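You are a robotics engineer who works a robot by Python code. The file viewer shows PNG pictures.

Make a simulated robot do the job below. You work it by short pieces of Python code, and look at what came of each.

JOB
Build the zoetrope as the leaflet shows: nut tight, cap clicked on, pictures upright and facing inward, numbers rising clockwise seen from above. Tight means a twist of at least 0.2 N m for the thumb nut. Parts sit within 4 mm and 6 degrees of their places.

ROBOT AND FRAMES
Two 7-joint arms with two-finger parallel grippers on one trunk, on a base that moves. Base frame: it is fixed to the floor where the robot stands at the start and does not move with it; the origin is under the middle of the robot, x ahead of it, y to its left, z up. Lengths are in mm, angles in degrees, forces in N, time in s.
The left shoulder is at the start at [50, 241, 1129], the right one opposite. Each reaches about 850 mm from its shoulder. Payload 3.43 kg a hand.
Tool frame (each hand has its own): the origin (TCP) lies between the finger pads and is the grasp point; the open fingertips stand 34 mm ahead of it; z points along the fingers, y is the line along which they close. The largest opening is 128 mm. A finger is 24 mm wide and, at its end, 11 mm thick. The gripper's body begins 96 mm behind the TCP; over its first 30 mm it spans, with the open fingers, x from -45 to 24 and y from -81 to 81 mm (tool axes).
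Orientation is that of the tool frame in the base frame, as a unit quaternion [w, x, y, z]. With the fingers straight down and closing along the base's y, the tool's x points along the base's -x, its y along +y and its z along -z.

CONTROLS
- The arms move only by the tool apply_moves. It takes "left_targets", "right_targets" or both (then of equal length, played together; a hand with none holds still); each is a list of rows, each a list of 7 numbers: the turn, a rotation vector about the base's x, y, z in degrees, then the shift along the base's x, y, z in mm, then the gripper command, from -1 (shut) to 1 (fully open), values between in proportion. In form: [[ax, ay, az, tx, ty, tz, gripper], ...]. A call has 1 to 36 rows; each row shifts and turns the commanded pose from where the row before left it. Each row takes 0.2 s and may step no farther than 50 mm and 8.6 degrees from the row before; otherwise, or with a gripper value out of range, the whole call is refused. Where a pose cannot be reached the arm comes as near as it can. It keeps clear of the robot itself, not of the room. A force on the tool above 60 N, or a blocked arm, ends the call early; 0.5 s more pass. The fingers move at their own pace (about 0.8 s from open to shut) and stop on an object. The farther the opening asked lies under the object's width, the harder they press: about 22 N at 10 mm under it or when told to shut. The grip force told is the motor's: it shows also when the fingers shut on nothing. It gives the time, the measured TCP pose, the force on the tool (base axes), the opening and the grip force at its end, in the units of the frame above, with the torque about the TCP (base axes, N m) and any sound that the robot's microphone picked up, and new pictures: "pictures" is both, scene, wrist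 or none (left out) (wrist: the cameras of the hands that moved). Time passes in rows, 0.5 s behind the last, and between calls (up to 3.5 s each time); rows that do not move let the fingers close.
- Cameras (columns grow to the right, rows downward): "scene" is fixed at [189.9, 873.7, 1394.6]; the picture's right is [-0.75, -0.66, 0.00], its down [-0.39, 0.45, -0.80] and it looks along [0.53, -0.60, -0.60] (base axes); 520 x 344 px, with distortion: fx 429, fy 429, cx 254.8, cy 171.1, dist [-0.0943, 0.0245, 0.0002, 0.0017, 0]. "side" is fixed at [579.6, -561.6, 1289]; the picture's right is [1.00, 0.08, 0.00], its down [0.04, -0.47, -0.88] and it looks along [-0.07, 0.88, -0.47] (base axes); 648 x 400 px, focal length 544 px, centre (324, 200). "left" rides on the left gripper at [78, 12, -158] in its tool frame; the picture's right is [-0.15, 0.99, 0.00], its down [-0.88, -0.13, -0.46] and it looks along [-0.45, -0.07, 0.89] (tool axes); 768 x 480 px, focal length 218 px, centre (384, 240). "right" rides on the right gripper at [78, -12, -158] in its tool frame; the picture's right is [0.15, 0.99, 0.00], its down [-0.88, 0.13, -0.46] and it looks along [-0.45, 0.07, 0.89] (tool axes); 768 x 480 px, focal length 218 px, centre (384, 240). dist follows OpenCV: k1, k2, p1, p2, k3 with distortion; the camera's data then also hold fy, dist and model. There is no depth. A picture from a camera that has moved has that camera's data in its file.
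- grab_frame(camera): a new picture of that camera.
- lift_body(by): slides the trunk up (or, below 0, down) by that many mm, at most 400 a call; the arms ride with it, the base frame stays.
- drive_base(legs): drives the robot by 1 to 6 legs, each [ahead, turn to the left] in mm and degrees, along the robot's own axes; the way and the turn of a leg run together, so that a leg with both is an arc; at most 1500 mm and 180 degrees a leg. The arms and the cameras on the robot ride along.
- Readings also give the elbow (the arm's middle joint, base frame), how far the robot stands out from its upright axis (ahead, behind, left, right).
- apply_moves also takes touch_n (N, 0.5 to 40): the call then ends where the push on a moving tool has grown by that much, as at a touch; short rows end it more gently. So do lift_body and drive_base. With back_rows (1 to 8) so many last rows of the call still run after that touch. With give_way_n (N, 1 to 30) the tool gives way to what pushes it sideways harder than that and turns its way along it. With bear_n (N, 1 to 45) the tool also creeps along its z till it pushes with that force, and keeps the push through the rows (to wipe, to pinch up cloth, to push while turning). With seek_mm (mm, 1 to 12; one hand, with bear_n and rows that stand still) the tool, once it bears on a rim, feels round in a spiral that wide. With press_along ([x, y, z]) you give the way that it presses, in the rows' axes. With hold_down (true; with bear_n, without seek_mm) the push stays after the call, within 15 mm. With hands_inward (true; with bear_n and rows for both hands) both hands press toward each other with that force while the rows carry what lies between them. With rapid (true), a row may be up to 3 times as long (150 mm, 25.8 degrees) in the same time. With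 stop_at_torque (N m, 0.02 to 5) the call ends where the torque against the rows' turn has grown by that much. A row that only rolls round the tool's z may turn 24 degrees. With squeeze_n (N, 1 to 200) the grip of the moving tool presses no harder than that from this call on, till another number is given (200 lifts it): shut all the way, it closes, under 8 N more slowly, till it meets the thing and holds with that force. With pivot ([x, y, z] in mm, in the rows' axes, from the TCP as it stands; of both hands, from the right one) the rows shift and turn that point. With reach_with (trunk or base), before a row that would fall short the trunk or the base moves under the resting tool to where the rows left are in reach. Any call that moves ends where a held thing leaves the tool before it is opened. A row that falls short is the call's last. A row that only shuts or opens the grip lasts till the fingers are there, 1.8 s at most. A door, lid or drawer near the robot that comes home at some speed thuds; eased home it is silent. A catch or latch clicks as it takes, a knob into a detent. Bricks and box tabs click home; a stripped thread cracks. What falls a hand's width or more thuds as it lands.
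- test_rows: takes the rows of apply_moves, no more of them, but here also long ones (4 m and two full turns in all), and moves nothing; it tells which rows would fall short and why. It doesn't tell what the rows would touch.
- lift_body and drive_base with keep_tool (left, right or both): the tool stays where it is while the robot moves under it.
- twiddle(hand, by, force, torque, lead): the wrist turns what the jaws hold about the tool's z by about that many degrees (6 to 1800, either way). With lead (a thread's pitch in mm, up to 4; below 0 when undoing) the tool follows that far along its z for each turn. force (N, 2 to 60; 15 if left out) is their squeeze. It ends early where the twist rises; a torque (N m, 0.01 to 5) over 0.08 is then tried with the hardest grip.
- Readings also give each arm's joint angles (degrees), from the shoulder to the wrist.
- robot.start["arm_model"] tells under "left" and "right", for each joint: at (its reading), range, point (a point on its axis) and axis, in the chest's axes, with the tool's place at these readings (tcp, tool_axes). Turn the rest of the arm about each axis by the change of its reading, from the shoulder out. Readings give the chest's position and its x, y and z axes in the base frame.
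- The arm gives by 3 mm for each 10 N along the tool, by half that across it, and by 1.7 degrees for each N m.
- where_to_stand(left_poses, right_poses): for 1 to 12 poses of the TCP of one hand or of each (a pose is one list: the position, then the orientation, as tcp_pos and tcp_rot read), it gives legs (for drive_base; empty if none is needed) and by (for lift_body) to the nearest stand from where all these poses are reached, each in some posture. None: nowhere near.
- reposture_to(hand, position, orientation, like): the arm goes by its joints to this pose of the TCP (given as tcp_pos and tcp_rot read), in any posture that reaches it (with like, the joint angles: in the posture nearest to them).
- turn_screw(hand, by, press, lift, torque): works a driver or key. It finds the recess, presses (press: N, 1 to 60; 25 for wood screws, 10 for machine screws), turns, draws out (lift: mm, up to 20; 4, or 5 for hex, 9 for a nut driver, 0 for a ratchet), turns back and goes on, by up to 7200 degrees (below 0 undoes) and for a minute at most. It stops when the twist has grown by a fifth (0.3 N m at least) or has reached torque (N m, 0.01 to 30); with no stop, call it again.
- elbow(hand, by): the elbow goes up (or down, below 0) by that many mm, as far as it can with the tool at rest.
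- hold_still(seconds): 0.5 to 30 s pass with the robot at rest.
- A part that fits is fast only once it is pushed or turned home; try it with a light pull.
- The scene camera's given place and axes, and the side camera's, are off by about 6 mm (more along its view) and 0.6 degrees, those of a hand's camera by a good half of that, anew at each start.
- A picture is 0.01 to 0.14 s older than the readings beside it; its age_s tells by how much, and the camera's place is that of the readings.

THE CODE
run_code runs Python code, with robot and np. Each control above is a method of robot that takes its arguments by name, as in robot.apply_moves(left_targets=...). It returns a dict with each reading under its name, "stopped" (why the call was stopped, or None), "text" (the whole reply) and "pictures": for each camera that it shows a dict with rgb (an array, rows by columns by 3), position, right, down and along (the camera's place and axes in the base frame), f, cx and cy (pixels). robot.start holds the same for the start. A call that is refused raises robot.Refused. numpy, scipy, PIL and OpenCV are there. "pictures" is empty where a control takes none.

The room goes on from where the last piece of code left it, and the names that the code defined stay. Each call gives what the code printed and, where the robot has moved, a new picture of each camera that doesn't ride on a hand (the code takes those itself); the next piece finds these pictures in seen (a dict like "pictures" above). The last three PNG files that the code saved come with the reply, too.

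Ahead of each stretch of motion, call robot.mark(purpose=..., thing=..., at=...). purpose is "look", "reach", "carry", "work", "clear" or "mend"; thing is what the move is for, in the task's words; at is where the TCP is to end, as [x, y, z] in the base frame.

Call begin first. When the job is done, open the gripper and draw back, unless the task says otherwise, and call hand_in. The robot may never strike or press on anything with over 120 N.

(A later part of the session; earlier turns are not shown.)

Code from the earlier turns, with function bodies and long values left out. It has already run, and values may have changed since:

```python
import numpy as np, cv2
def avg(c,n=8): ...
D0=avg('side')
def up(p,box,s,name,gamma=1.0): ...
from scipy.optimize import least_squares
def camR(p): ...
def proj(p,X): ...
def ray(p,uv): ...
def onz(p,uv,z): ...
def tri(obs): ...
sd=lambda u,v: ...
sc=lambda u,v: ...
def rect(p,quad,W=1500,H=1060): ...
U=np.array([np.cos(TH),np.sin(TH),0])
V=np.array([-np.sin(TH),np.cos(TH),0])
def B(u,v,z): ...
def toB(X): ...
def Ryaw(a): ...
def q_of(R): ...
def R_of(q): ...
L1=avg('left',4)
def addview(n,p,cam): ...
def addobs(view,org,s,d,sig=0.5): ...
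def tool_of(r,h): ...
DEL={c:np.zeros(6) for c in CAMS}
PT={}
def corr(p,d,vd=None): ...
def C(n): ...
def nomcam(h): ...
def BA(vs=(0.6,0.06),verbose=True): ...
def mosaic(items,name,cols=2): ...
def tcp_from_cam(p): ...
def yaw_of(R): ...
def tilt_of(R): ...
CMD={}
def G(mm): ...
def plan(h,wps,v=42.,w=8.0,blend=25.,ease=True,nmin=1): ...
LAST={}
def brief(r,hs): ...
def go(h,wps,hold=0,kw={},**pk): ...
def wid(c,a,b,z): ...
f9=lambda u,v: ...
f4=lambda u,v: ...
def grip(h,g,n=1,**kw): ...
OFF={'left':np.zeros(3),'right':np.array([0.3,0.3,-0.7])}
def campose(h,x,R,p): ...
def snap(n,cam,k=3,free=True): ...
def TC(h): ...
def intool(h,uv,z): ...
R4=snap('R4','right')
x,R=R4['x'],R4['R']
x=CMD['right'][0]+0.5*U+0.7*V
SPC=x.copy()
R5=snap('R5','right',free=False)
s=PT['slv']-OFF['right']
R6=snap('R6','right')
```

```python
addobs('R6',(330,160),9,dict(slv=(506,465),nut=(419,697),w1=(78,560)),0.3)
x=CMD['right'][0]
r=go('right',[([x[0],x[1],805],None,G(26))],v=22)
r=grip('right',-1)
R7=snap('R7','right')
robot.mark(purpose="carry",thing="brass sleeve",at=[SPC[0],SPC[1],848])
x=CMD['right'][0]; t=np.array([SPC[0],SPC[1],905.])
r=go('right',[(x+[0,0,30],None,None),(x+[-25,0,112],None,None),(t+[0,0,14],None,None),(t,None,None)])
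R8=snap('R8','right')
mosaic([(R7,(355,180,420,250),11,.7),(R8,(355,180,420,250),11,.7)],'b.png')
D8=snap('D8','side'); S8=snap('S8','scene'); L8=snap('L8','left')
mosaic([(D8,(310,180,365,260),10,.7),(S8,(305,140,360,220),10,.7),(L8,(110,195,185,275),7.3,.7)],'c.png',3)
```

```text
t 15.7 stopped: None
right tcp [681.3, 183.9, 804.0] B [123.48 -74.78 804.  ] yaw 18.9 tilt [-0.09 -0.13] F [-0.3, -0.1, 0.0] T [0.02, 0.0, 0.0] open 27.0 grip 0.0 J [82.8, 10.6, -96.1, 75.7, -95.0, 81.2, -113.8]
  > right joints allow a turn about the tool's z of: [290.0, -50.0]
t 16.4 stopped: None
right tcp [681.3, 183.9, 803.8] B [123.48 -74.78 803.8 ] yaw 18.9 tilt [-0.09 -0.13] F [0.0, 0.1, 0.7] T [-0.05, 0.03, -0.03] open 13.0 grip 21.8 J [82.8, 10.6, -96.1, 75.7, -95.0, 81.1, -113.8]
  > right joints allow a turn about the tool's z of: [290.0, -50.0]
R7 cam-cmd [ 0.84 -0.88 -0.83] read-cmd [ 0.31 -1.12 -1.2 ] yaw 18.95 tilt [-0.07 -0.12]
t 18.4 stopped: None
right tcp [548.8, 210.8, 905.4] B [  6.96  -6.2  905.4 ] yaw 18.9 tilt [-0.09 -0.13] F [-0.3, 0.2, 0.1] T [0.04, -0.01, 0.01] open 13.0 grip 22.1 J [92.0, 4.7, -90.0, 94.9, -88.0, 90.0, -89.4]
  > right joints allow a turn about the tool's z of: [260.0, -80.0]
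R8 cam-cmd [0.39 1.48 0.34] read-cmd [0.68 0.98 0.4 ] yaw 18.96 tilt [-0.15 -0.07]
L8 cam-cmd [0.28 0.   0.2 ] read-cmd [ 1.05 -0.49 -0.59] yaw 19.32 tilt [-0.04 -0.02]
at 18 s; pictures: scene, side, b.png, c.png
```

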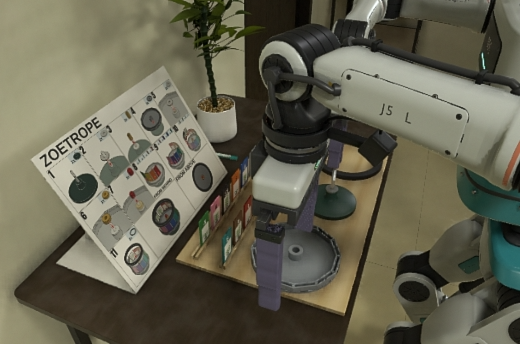

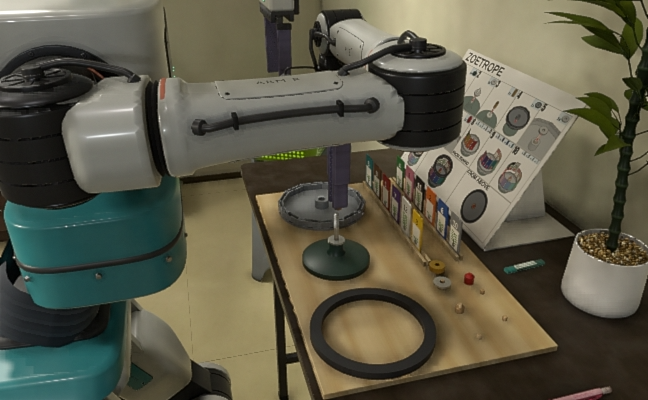

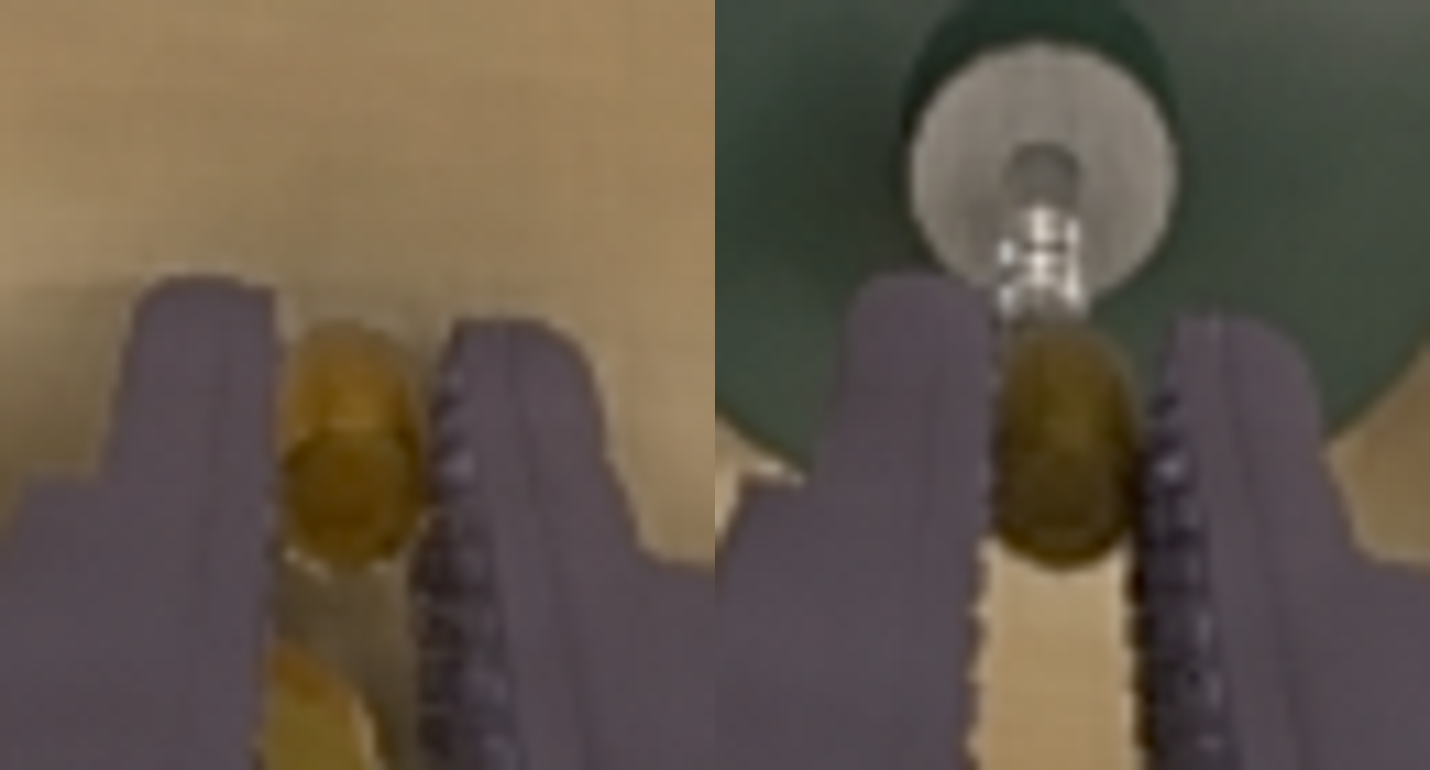

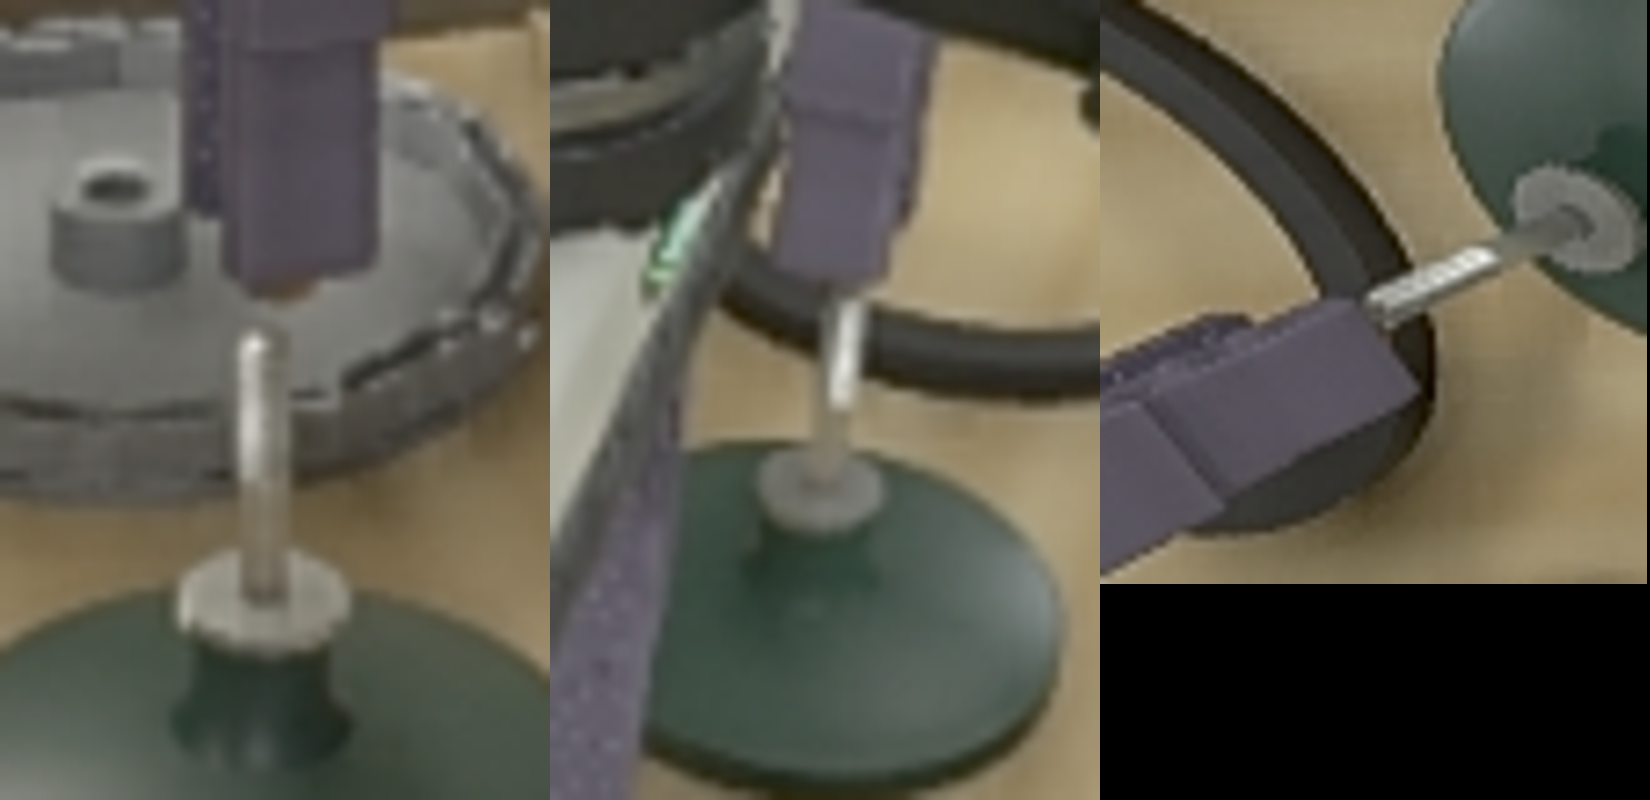

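```python
f11=lambda u,v:(355+u/11,180+v/11)
x=R8['x']; print('tool',x)
print('sleeve top in tool',intool('right',f11(350,497),20.5),intool('right',f11(1065-715,497),20.5))
print('sleeve bottom near edge',intool('right',f11(1070-715,322),44.4))
print('washer on boss in tool',intool('right',f11(1043-715,176),x[2]-802.9))
print('pred', R8['R'].inv().apply(PT['boss']-x), R8['R'].inv().apply(PT['sp']-x))
print('side pred sleeve bottom',(proj(C('D8'),[x+R8['R'].apply([0,0,44.4]),PT['sp'],PT['boss']])-[310,180])*10)
def shift(a,b,box):
    A=cv2.cvtColor(a['rgb'],cv2.COLOR_RGB2GRAY).astype(np.float32)[box[1]:box[3],box[0]:box[2]]
    Bb=cv2.cvtColor(b['rgb'],cv2.COLOR_RGB2GRAY).astype(np.float32)[box[1]:box[3],box[0]:box[2]]
    M=np.eye(2,3,dtype=np.float32); cc,M=cv2.findTransformECC(A,Bb,M,cv2.MOTION_TRANSLATION,(3,100,1e-6),None,1); return round(cc,3),M[:,2]
print(shift(D0,D8,(298,258,375,285)),shift(L1,L8,(180,183,230,250)))
```

```text
tool [548.54 210.58 904.84]
sleeve top in tool [-0.01 -0.03 20.5 ] [-0.01 -0.03 20.5 ]
sleeve bottom near edge [ 5.88 -0.25 44.4 ]
washer on boss in tool [  1.79  -1.8  101.94]
pred [  0.88  -0.7  104.41] [ 1.   -1.11 51.67]
side pred sleeve bottom [[269.21 293.25]
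 [264.56 336.12]
 [260.03 608.63]]
(0.968, array([0.15, 0.08], dtype=float32)) (0.983, array([ 0.05, -0.18], dtype=float32))
at 18 s; pictures: none, as the robot has not moved
```

```python
print('R5 tip in tool',intool('right',f9(506,819),829.5-853.2))
x=CMD['right'][0]-1.7*U-1.9*V; x[2]=900
r=go('right',[(x,None,None)],v=4,ease=False)
R9=snap('R9','right'); D9=snap('D9','side')
mosaic([(R9,(355,180,420,250),11,.7),(D9,(310,180,365,250),11,.7)],'b.png')
print(shift(R8,R9,(372,176,400,202)))
```

```text
R5 tip in tool [  0.17  -0.95 -23.7 ]
t 19.1 stopped: None
right tcp [547.5, 207.6, 898.1] B [  4.69  -8.81 898.1 ] yaw 18.9 tilt [-0.09 -0.13] F [0.3, -1.0, 0.3] T [0.0, -0.02, -0.01] open 13.0 grip 22.2 J [91.5, 5.3, -90.4, 96.1, -88.5, 89.5, -88.9]
  > right joints allow a turn about the tool's z of: [260.0, -80.0]
R9 cam-cmd [0.6  0.8  0.82] read-cmd [ 0.36  0.13 -1.9 ] yaw 18.95 tilt [-0.07 -0.08]
(0.986, array([2.25, 3.8 ], dtype=float32))
at 19 s; pictures: scene, side, b.png
```

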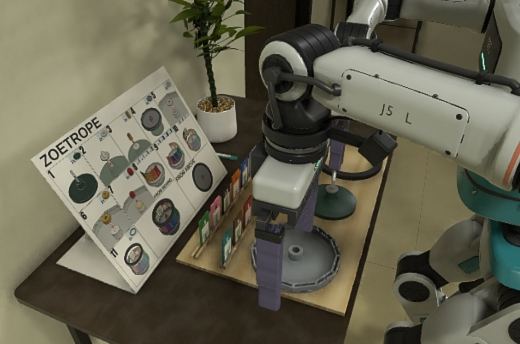

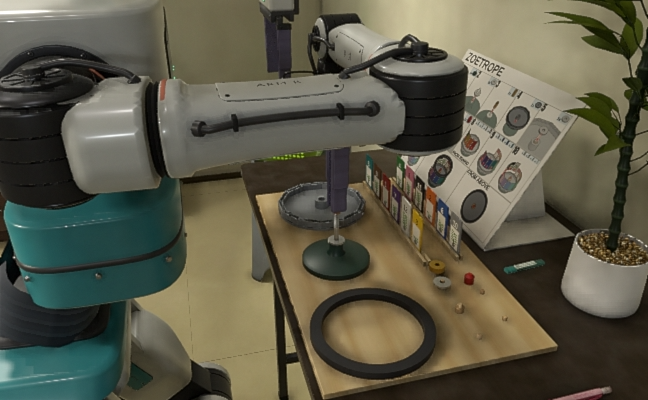

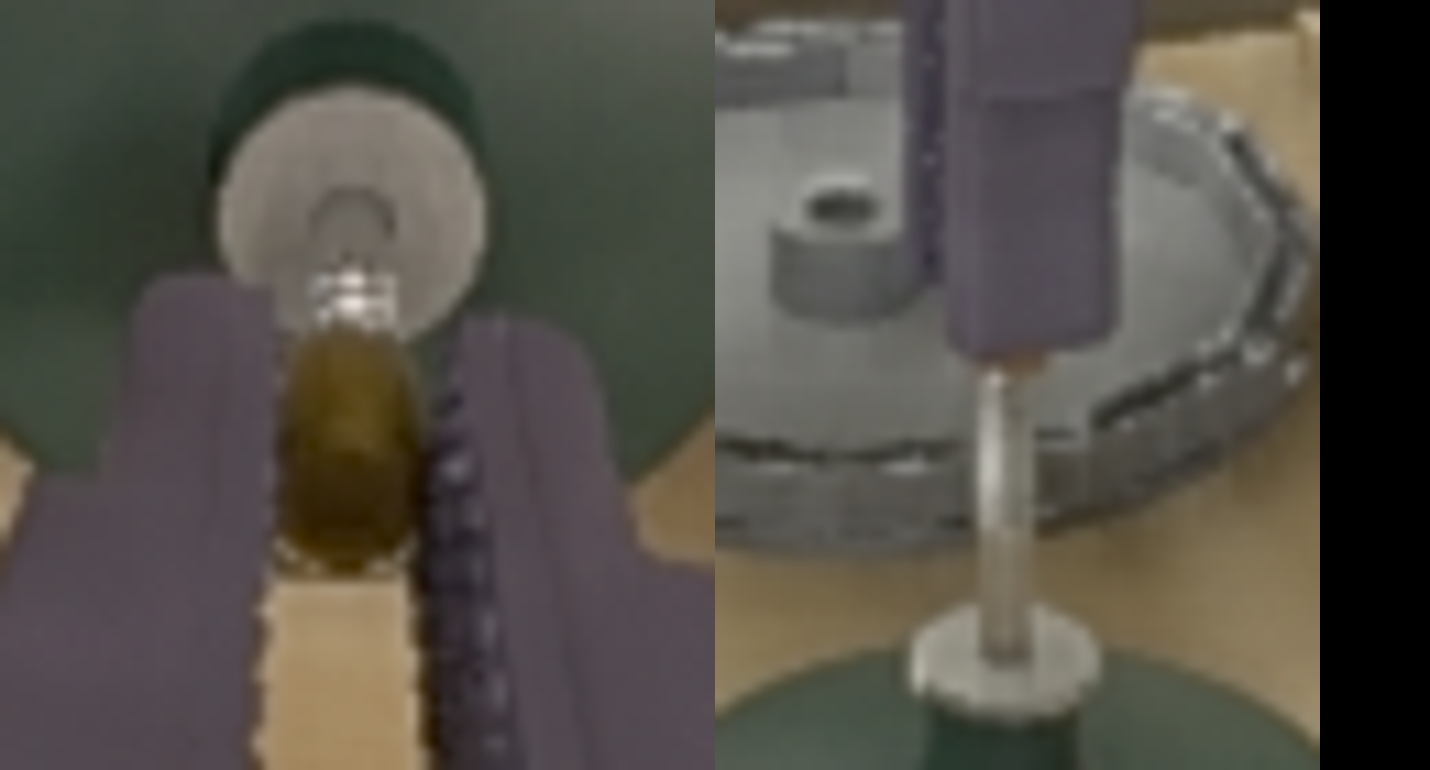

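```python
e=intool('right',f11(352,216),899.4-802.9); print(e)
x=CMD['right'][0]-np.clip(e[0],-1,1)*U-0.2*U
SPC=x.copy()
r=go('right',[(x+[0,0,-2],None,None),([x[0],x[1],845],None,None)],v=5,ease=False,blend=1,kw=dict(touch_n=3))
R10=snap('R10','right',free=False); D10=snap('D10','side')
mosaic([(R10,(355,190,420,260),11,.7),(D10,(310,200,365,270),11,.7)],'b.png')
```

```text
[-0.57  1.11 96.5 ]
t 20.9 stopped: stopped in row 6 (right hand): the force on the tool changed by as much as was asked; the commanded pose now lies on the row's line, as far along as the tool got
right tcp [548.5, 207.8, 877.5] B [  5.7   -8.94 877.5 ] yaw 19.0 tilt [-0.17  0.32] F [-1.0, 3.0, -2.0] T [0.08, 0.01, -0.03] open 13.0 grip 21.7 J [89.5, 5.5, -92.2, 96.2, -90.6, 87.5, -89.0]
  > right joints allow a turn about the tool's z of: [260.0, -80.0]
  > stopped in row 6 (right hand): the force on the tool changed by as much as was asked; the commanded pose now lies on the row's line, as far along as the tool got
R10 cam-cmd [-0.74 -0.04  0.72] read-cmd [0. 0. 0.] yaw 19.09 tilt [-0.18  0.27]
at 21 s; pictures: scene, side, b.png
```

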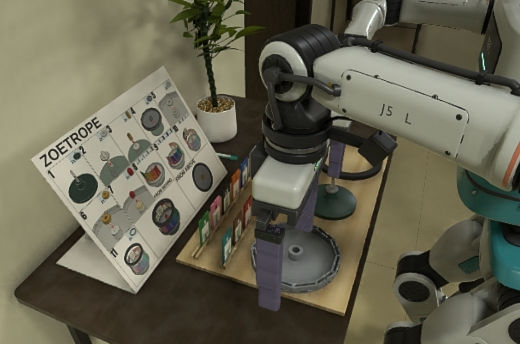

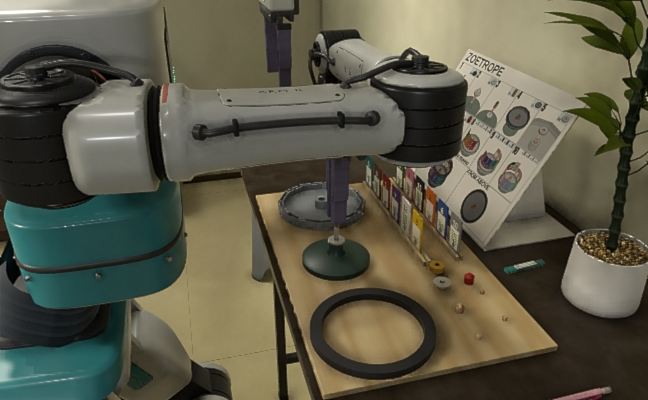

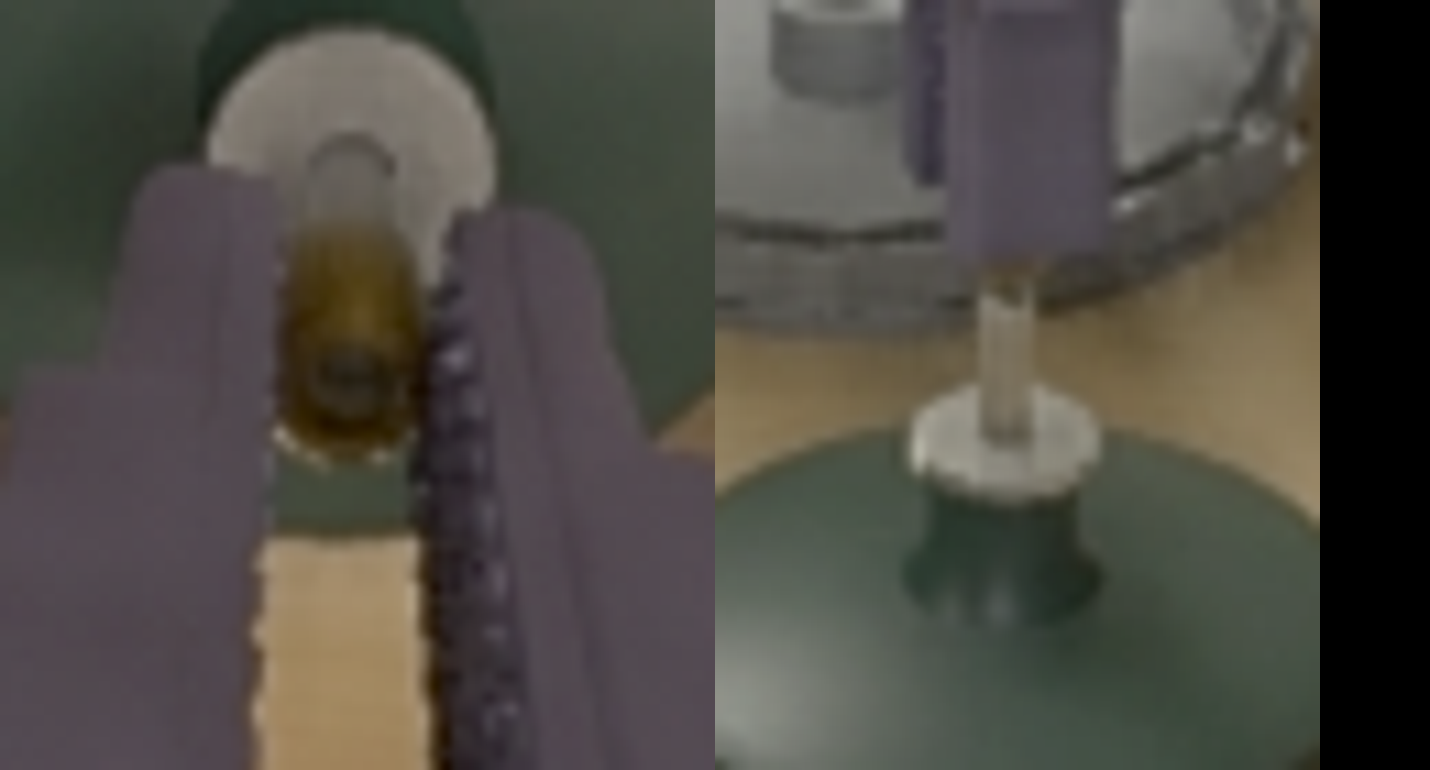

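```python
CMD['right']=[np.array([SPC[0],SPC[1],878.5]),Ryaw(19),-1]
x=CMD['right'][0]+0.9*V; SPC=x.copy()
r=go('right',[(x+[0,0,-2],None,None),([x[0],x[1],845],None,None)],v=5,ease=False,blend=1,kw=dict(touch_n=5))
R10=snap('R10','right',free=False); D10=snap('D10','side')
mosaic([(R10,(355,190,420,260),11,.7),(D10,(310,200,365,270),11,.7)],'b.png')
```

```text
t 22.1 stopped: stopped in row 3 (right hand): the force on the tool changed by as much as was asked; the commanded pose now lies on the row's line, as far along as the tool got
right tcp [548.0, 206.6, 871.6] B [  4.84  -9.91 871.6 ] yaw 19.0 tilt [-0.15  0.21] F [-0.9, -0.4, 0.9] T [-0.01, -0.02, 0.01] open 13.0 grip 22.1 J [89.0, 5.3, -92.8, 96.0, -91.2, 87.1, -89.0]
  > right joints allow a turn about the tool's z of: [260.0, -80.0]
  > stopped in row 3 (right hand): the force on the tool changed by as much as was asked; the commanded pose now lies on the row's line, as far along as the tool got
R10 cam-cmd [-0.09  1.42  0.16] read-cmd [0. 0. 0.] yaw 18.98 tilt [-0.11  0.22]
at 22 s; pictures: scene, side, b.png
```

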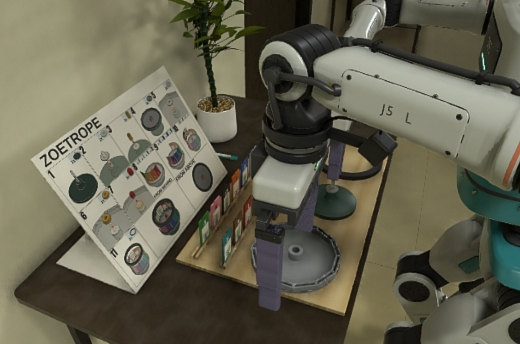

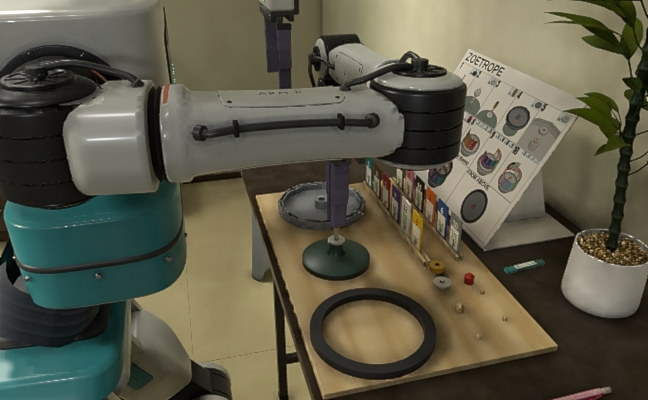

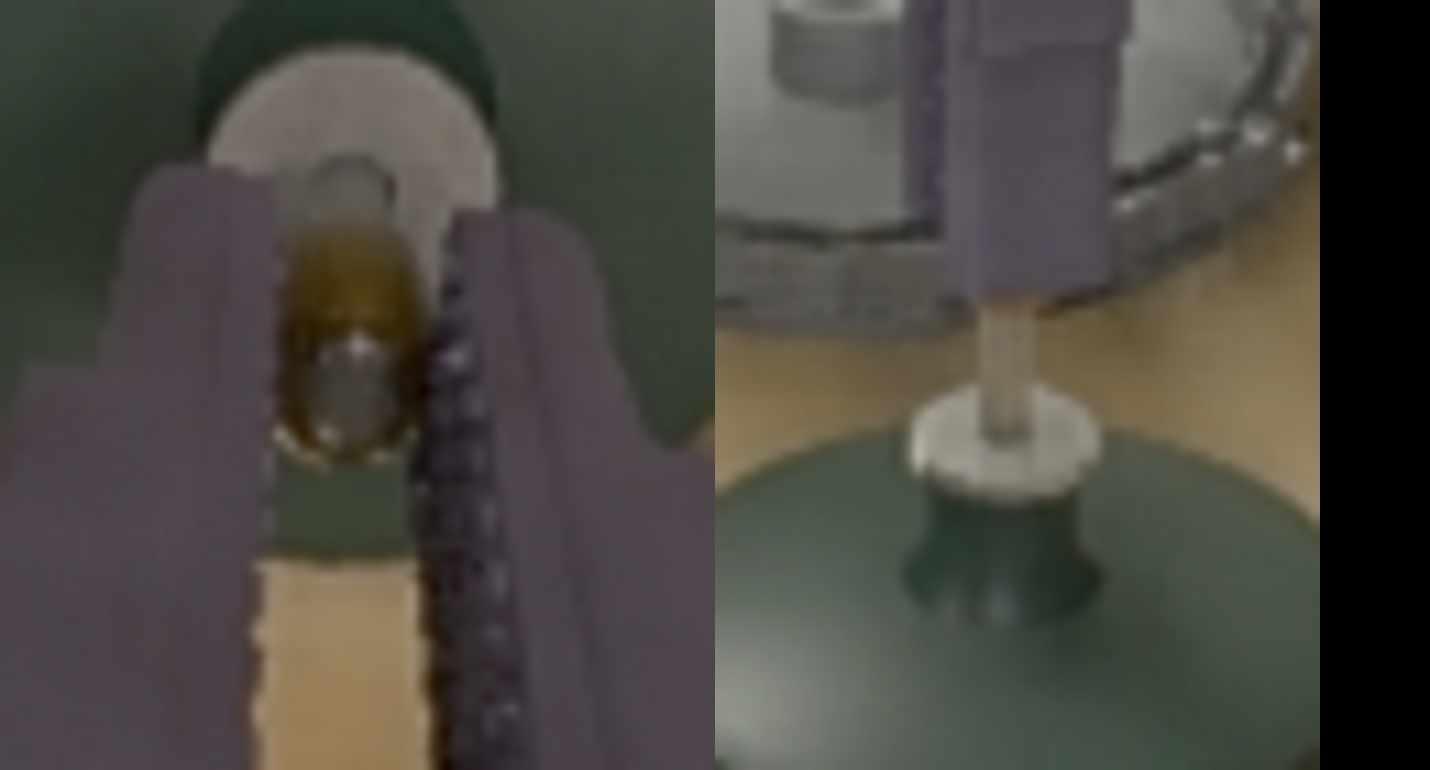

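```python
CMD['right']=[np.array([SPC[0],SPC[1],872.3]),Ryaw(19),-1]
r=go('right',[([SPC[0],SPC[1],845],None,None)],v=5,ease=False,kw=dict(touch_n=7))
R10=snap('R10','right',free=False); D10=snap('D10','side')
mosaic([(R10,(355,190,420,260),11,.7),(D10,(310,200,365,270),11,.7)],'b.png')
```

```text
t 23.1 stopped: stopped in row 2 (right hand): the force on the tool changed by as much as was asked; the commanded pose now lies on the row's line, as far along as the tool got
right tcp [548.0, 206.7, 871.5] B [  4.87  -9.82 871.5 ] yaw 19.0 tilt [-0.15  0.21] F [-0.3, -0.1, 1.1] T [-0.01, -0.01, 0.01] open 13.0 grip 22.2 J [88.9, 5.3, -92.8, 95.9, -91.2, 87.1, -89.0]
  > right joints allow a turn about the tool's z of: [260.0, -80.0]
  > stopped in row 2 (right hand): the force on the tool changed by as much as was asked; the commanded pose now lies on the row's line, as far along as the tool got
R10 cam-cmd [-0.05  1.34  0.14] read-cmd [0. 0. 0.] yaw 18.98 tilt [-0.12  0.23]
at 23 s; pictures: scene, side, b.png
```

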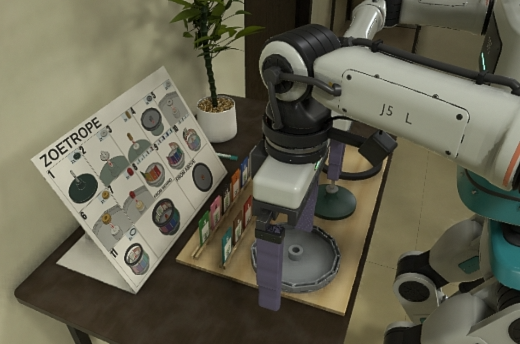

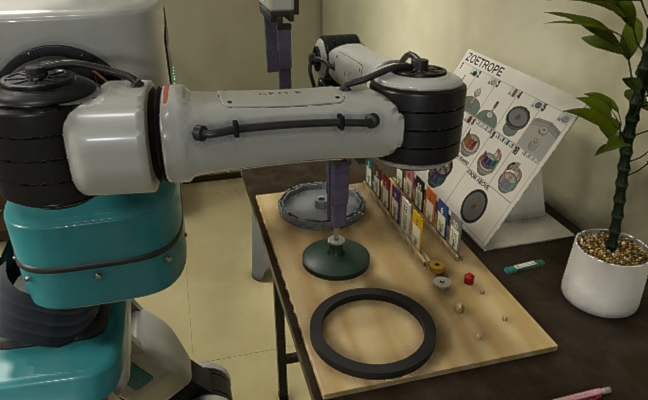

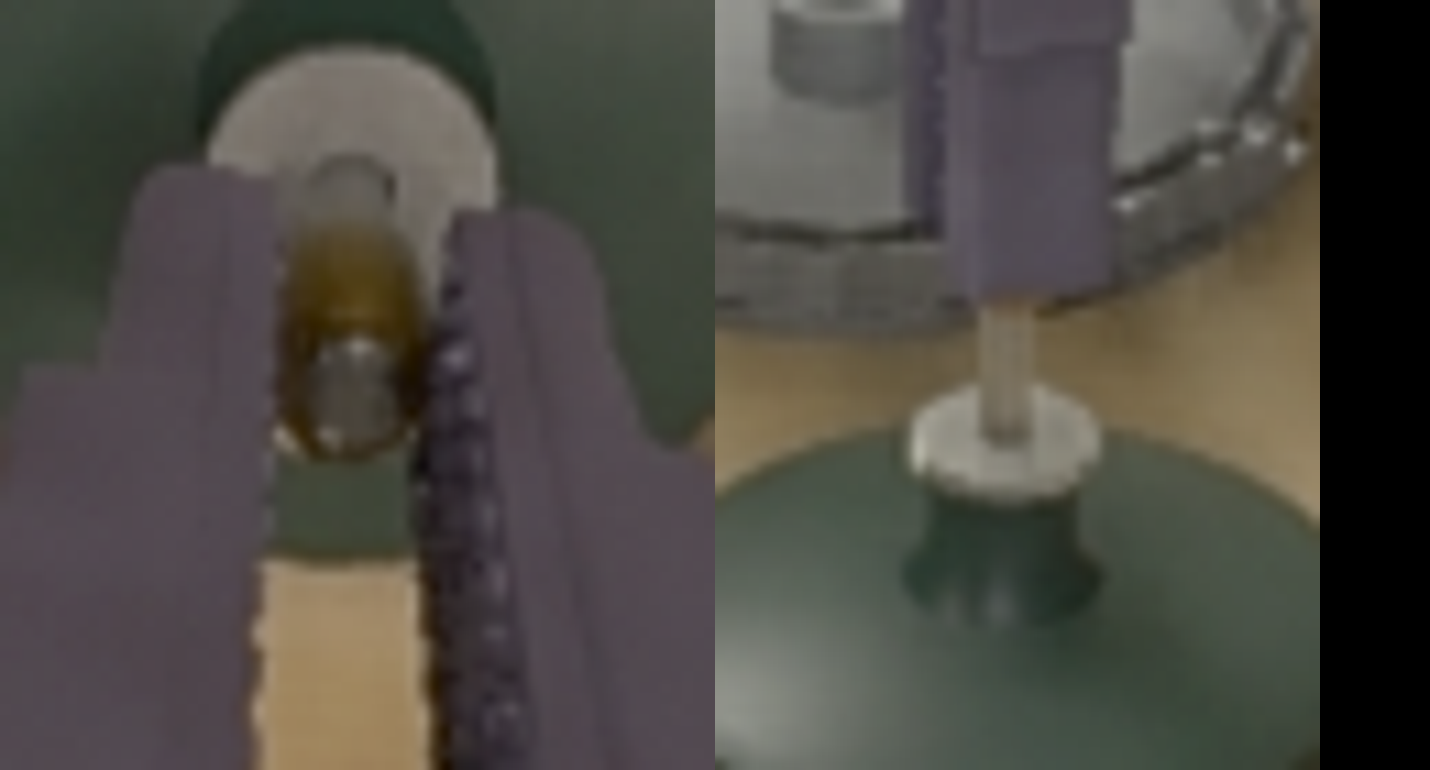

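```python
robot.mark(purpose="work",thing="brass sleeve (ease it down the spindle)",at=[SPC[0],SPC[1],847])
r=robot.apply_moves(right_targets=[[0,0,0,0,0,0,-1]]*3,bear_n=6,seek_mm=2); LAST['r']=r; brief(r,['right'])
R10=snap('R10','right',free=False); D10=snap('D10','side')
mosaic([(R10,(355,190,420,260),11,.7),(D10,(310,200,365,270),11,.7)],'b.png')
print(shift(D0,D10,(298,258,375,285)))
```

```text
t 27.6 stopped: stopped in row 3 (right hand): it sank and bears again, or is held from two sides; the commanded pose is now the measured one
right tcp [549.2, 208.0, 846.0] B [  6.43  -8.98 846.  ] yaw 19.0 tilt [-0.15  0.21] F [0.7, -0.4, 0.2] T [0.02, 0.01, -0.01] open 13.0 grip 22.1 J [86.7, 5.1, -94.9, 95.3, -93.7, 84.9, -89.1]
  > right joints allow a turn about the tool's z of: [260.0, -80.0]
  > the right tool went since the first touch: [0.1, 0.3, -25.1]
  > stopped in row 3 (right hand): it sank and bears again, or is held from two sides; the commanded pose is now the measured one
R10 cam-cmd [ -0.03   3.29 -24.83] read-cmd [  1.2   1.3 -25.5] yaw 19.02 tilt [-0.15  0.22]
(0.959, array([0.23, 0.1 ], dtype=float32))
at 28 s; pictures: scene, side, b.png
```

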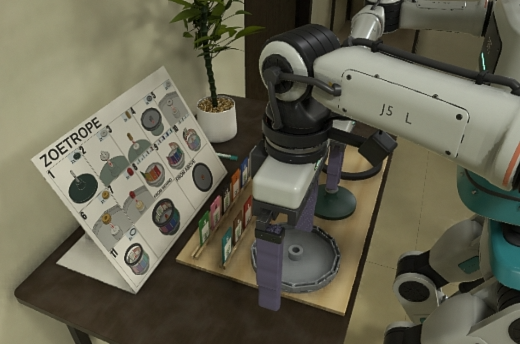

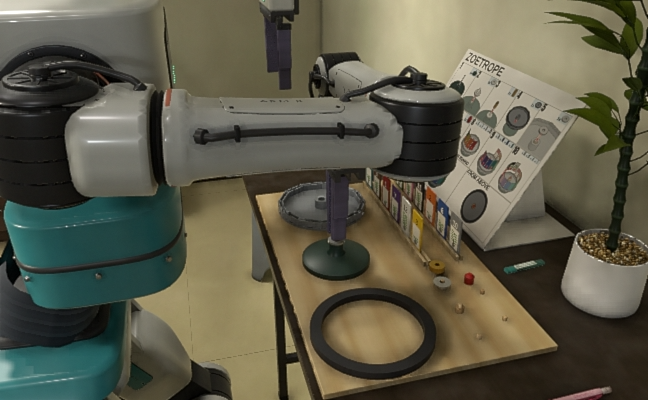

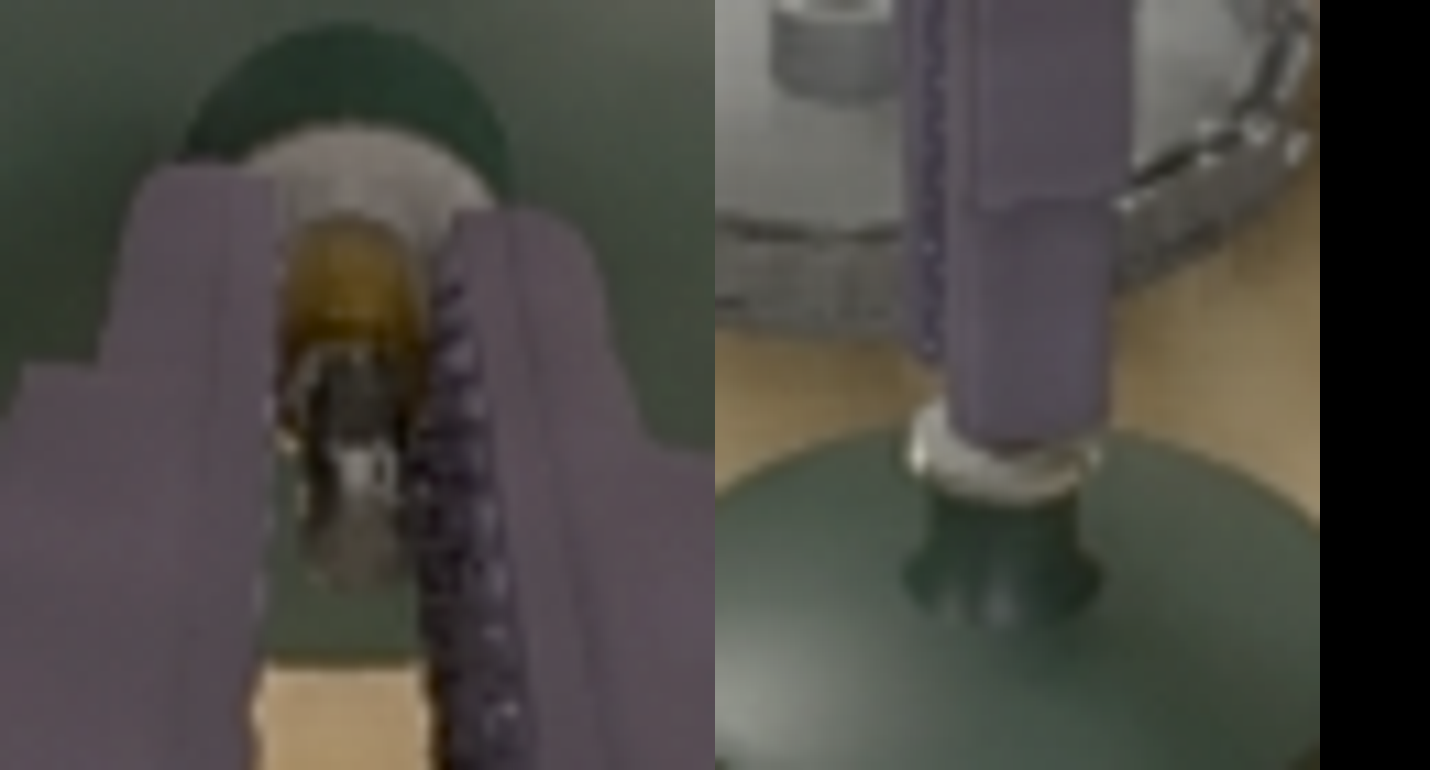

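```python
CMD['right']=[(R10['x']),Ryaw(19),-1]
BA(verbose=False); print(DEL,PT['hub'],PT['sp'],PT['boss'])
vR=[(200+u/3.5,40+v/3.5) for u,v in [(1170,453),(1291,470),(1353,545),(1356,648),(1292,754),(1196,813),(1093,841),(994,836),(931,783),(909,694),(940,592),(1038,497)]]
vL=[(180+u/5,160+v/5) for u,v in [(922,297),(1030,303),(1112,352),(1165,437),(1157,528),(1103,592),(1012,631),(917,627),(778,516),(777,428),(826,347)]]
vS=[(170+u/6,115+v/6) for u,v in [(742,1021),(876,1007),(980,940),(607,979),(517,903),(497,802),(548,712),(645,656),(770,644),(888,680)]]
def fitpoly(obs,x0):
    def f(x):
        res=[]
        for c,vs in obs:
            a=np.radians(x[4]+30*np.arange(12)); X=np.c_[x[0]+x[3]*np.cos(a),x[1]+x[3]*np.sin(a),np.full(12,x[2])]; pp=proj(c,X)
            for v in vs:
                d=pp-v; res+=list(d[np.argmin((d**2).sum(1))])
        return np.array(res)
    best=min((least_squares(f,np.r_[x0[:4],a]) for a in (0,10,20)),key=lambda s:s.cost); return best.x,np.sqrt(np.mean(best.fun**2))
print(fitpoly([(C('R4'),vR),(C('L0'),vL),(C('S0'),vS)],[509,392,778,82]))
rows,end=plan('left',[([PT['hub'][0],PT['hub'][1],850],Ryaw(19),G(44))]); print(robot.test_rows(left_targets=rows)['text'])
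```

```text
{'scene': array([-3.87,  0.07, -0.26,  0.31, -0.03, -0.2 ]), 'side': array([ 2.22, -0.2 , -3.37, -0.1 ,  0.25,  0.06]), 'left': array([-1.93, -2.73, -2.32, -0.12,  0.03,  0.06]), 'right': array([-2.42,  0.33,  8.27, -0.35,  0.  , -0.11])} [509.49 391.76 782.91] [547.98 208.97 853.25] [547.7  209.48 800.46]
(array([508.93, 392.16, 778.08,  82.43,  34.2 ]), np.float64(0.6388405490406737))
every row is in reach
at 28 s; pictures: scene, side
```

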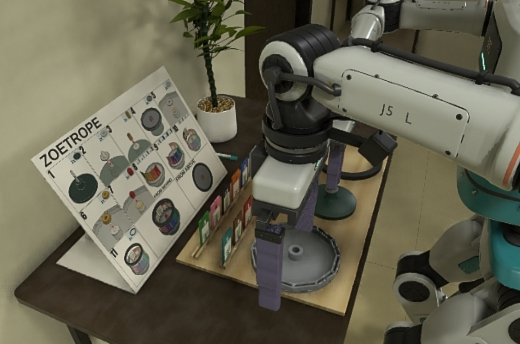

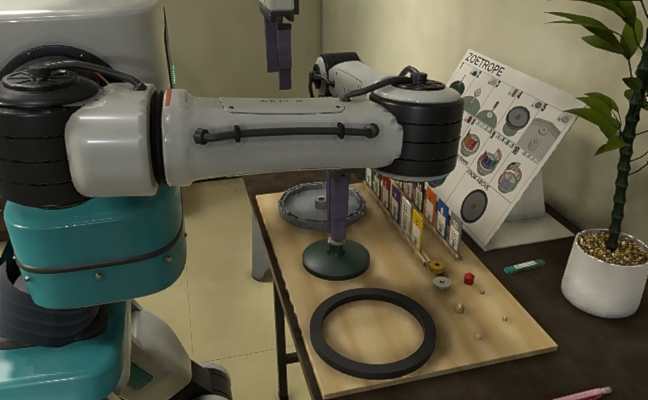

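```python
def go2(wl,wr,dl=0,dr=0,kw={},**pk):
    a,ea=plan('left',wl,**pk); b,eb=plan('right',wr,**pk)
    a=[[0]*6+[CMD['left'][2]]]*dl+a; b=[[0]*6+[CMD['right'][2]]]*dr+b
    n=max(len(a),len(b)); a+=[[0]*6+[ea[2]]]*(n-len(a)); b+=[[0]*6+[eb[2]]]*(n-len(b))
    r=robot.apply_moves(left_targets=a,right_targets=b,**kw); LAST['r']=r; CMD['left']=ea; CMD['right']=eb; brief(r,['left','right']); return r
x=CMD['right'][0].copy()
robot.mark(purpose="clear",thing="brass sleeve",at=list(B(140,-135,975)))
r=grip('right',G(28))
robot.mark(purpose="reach",thing="drum (by its hub)",at=[509.3,391.9,803])
r=go2([([509.3,391.9,880],Ryaw(19),G(46)),([509.3,391.9,842],None,None)],[([x[0],x[1],915],None,None),(B(140,-135,975),None,G(38))],dl=1)
L11=snap('L11','left'); R11=snap('R11','right')
up(L11,(250,70,520,300),5.5,'a.png',0.8); up(R11,(340,80,640,280),5,'b.png',0.8)
```

```text
t 28.3 stopped: None
right tcp [549.2, 208.0, 846.0] B [  6.43  -8.98 846.  ] yaw 19.0 tilt [-0.15  0.21] F [-0.8, 0.5, 0.5] T [0.0, 0.0, 0.0] open 27.9 grip 0.0 J [86.7, 5.1, -94.9, 95.4, -93.7, 84.9, -89.1]
  > right joints allow a turn about the tool's z of: [260.0, -80.0]
t 31.2 stopped: None
left tcp [510.7, 391.8, 842.3] B [ 29.86 177.34 842.3 ] yaw 19.3 tilt [ 0.02 -0.11] F [0.2, 0.3, -0.6] T [-0.02, 0.02, -0.01] open 45.6 grip 0.1 J [-53.8, 140.9, 33.4, 116.2, 105.2, -51.6, 57.7]
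right tcp [716.2, 132.5, 975.5] B [ 139.75 -134.74  975.5 ] yaw 19.2 tilt [ 0.04 -0.23] F [0.2, -0.3, 0.1] T [-0.02, -0.02, 0.0] open 38.0 grip 0.1 J [97.5, 19.2, -85.7, 79.0, -84.3, 98.0, -119.4]
  > left joints allow a turn about the tool's z of: [230.0, -110.0]
  > right joints allow a turn about the tool's z of: [290.0, -50.0]
L11 cam-cmd [ 2.17 -0.62 -0.45] read-cmd [ 1.4 -0.1  0.3] yaw 19.30 tilt [-0.04 -0.08]
R11 cam-cmd [ 0.13 -0.15  2.04] read-cmd [-0.32  0.17  0.5 ] yaw 19.21 tilt [-0.   -0.12]
at 31 s; pictures: scene, side, a.png, b.png
```

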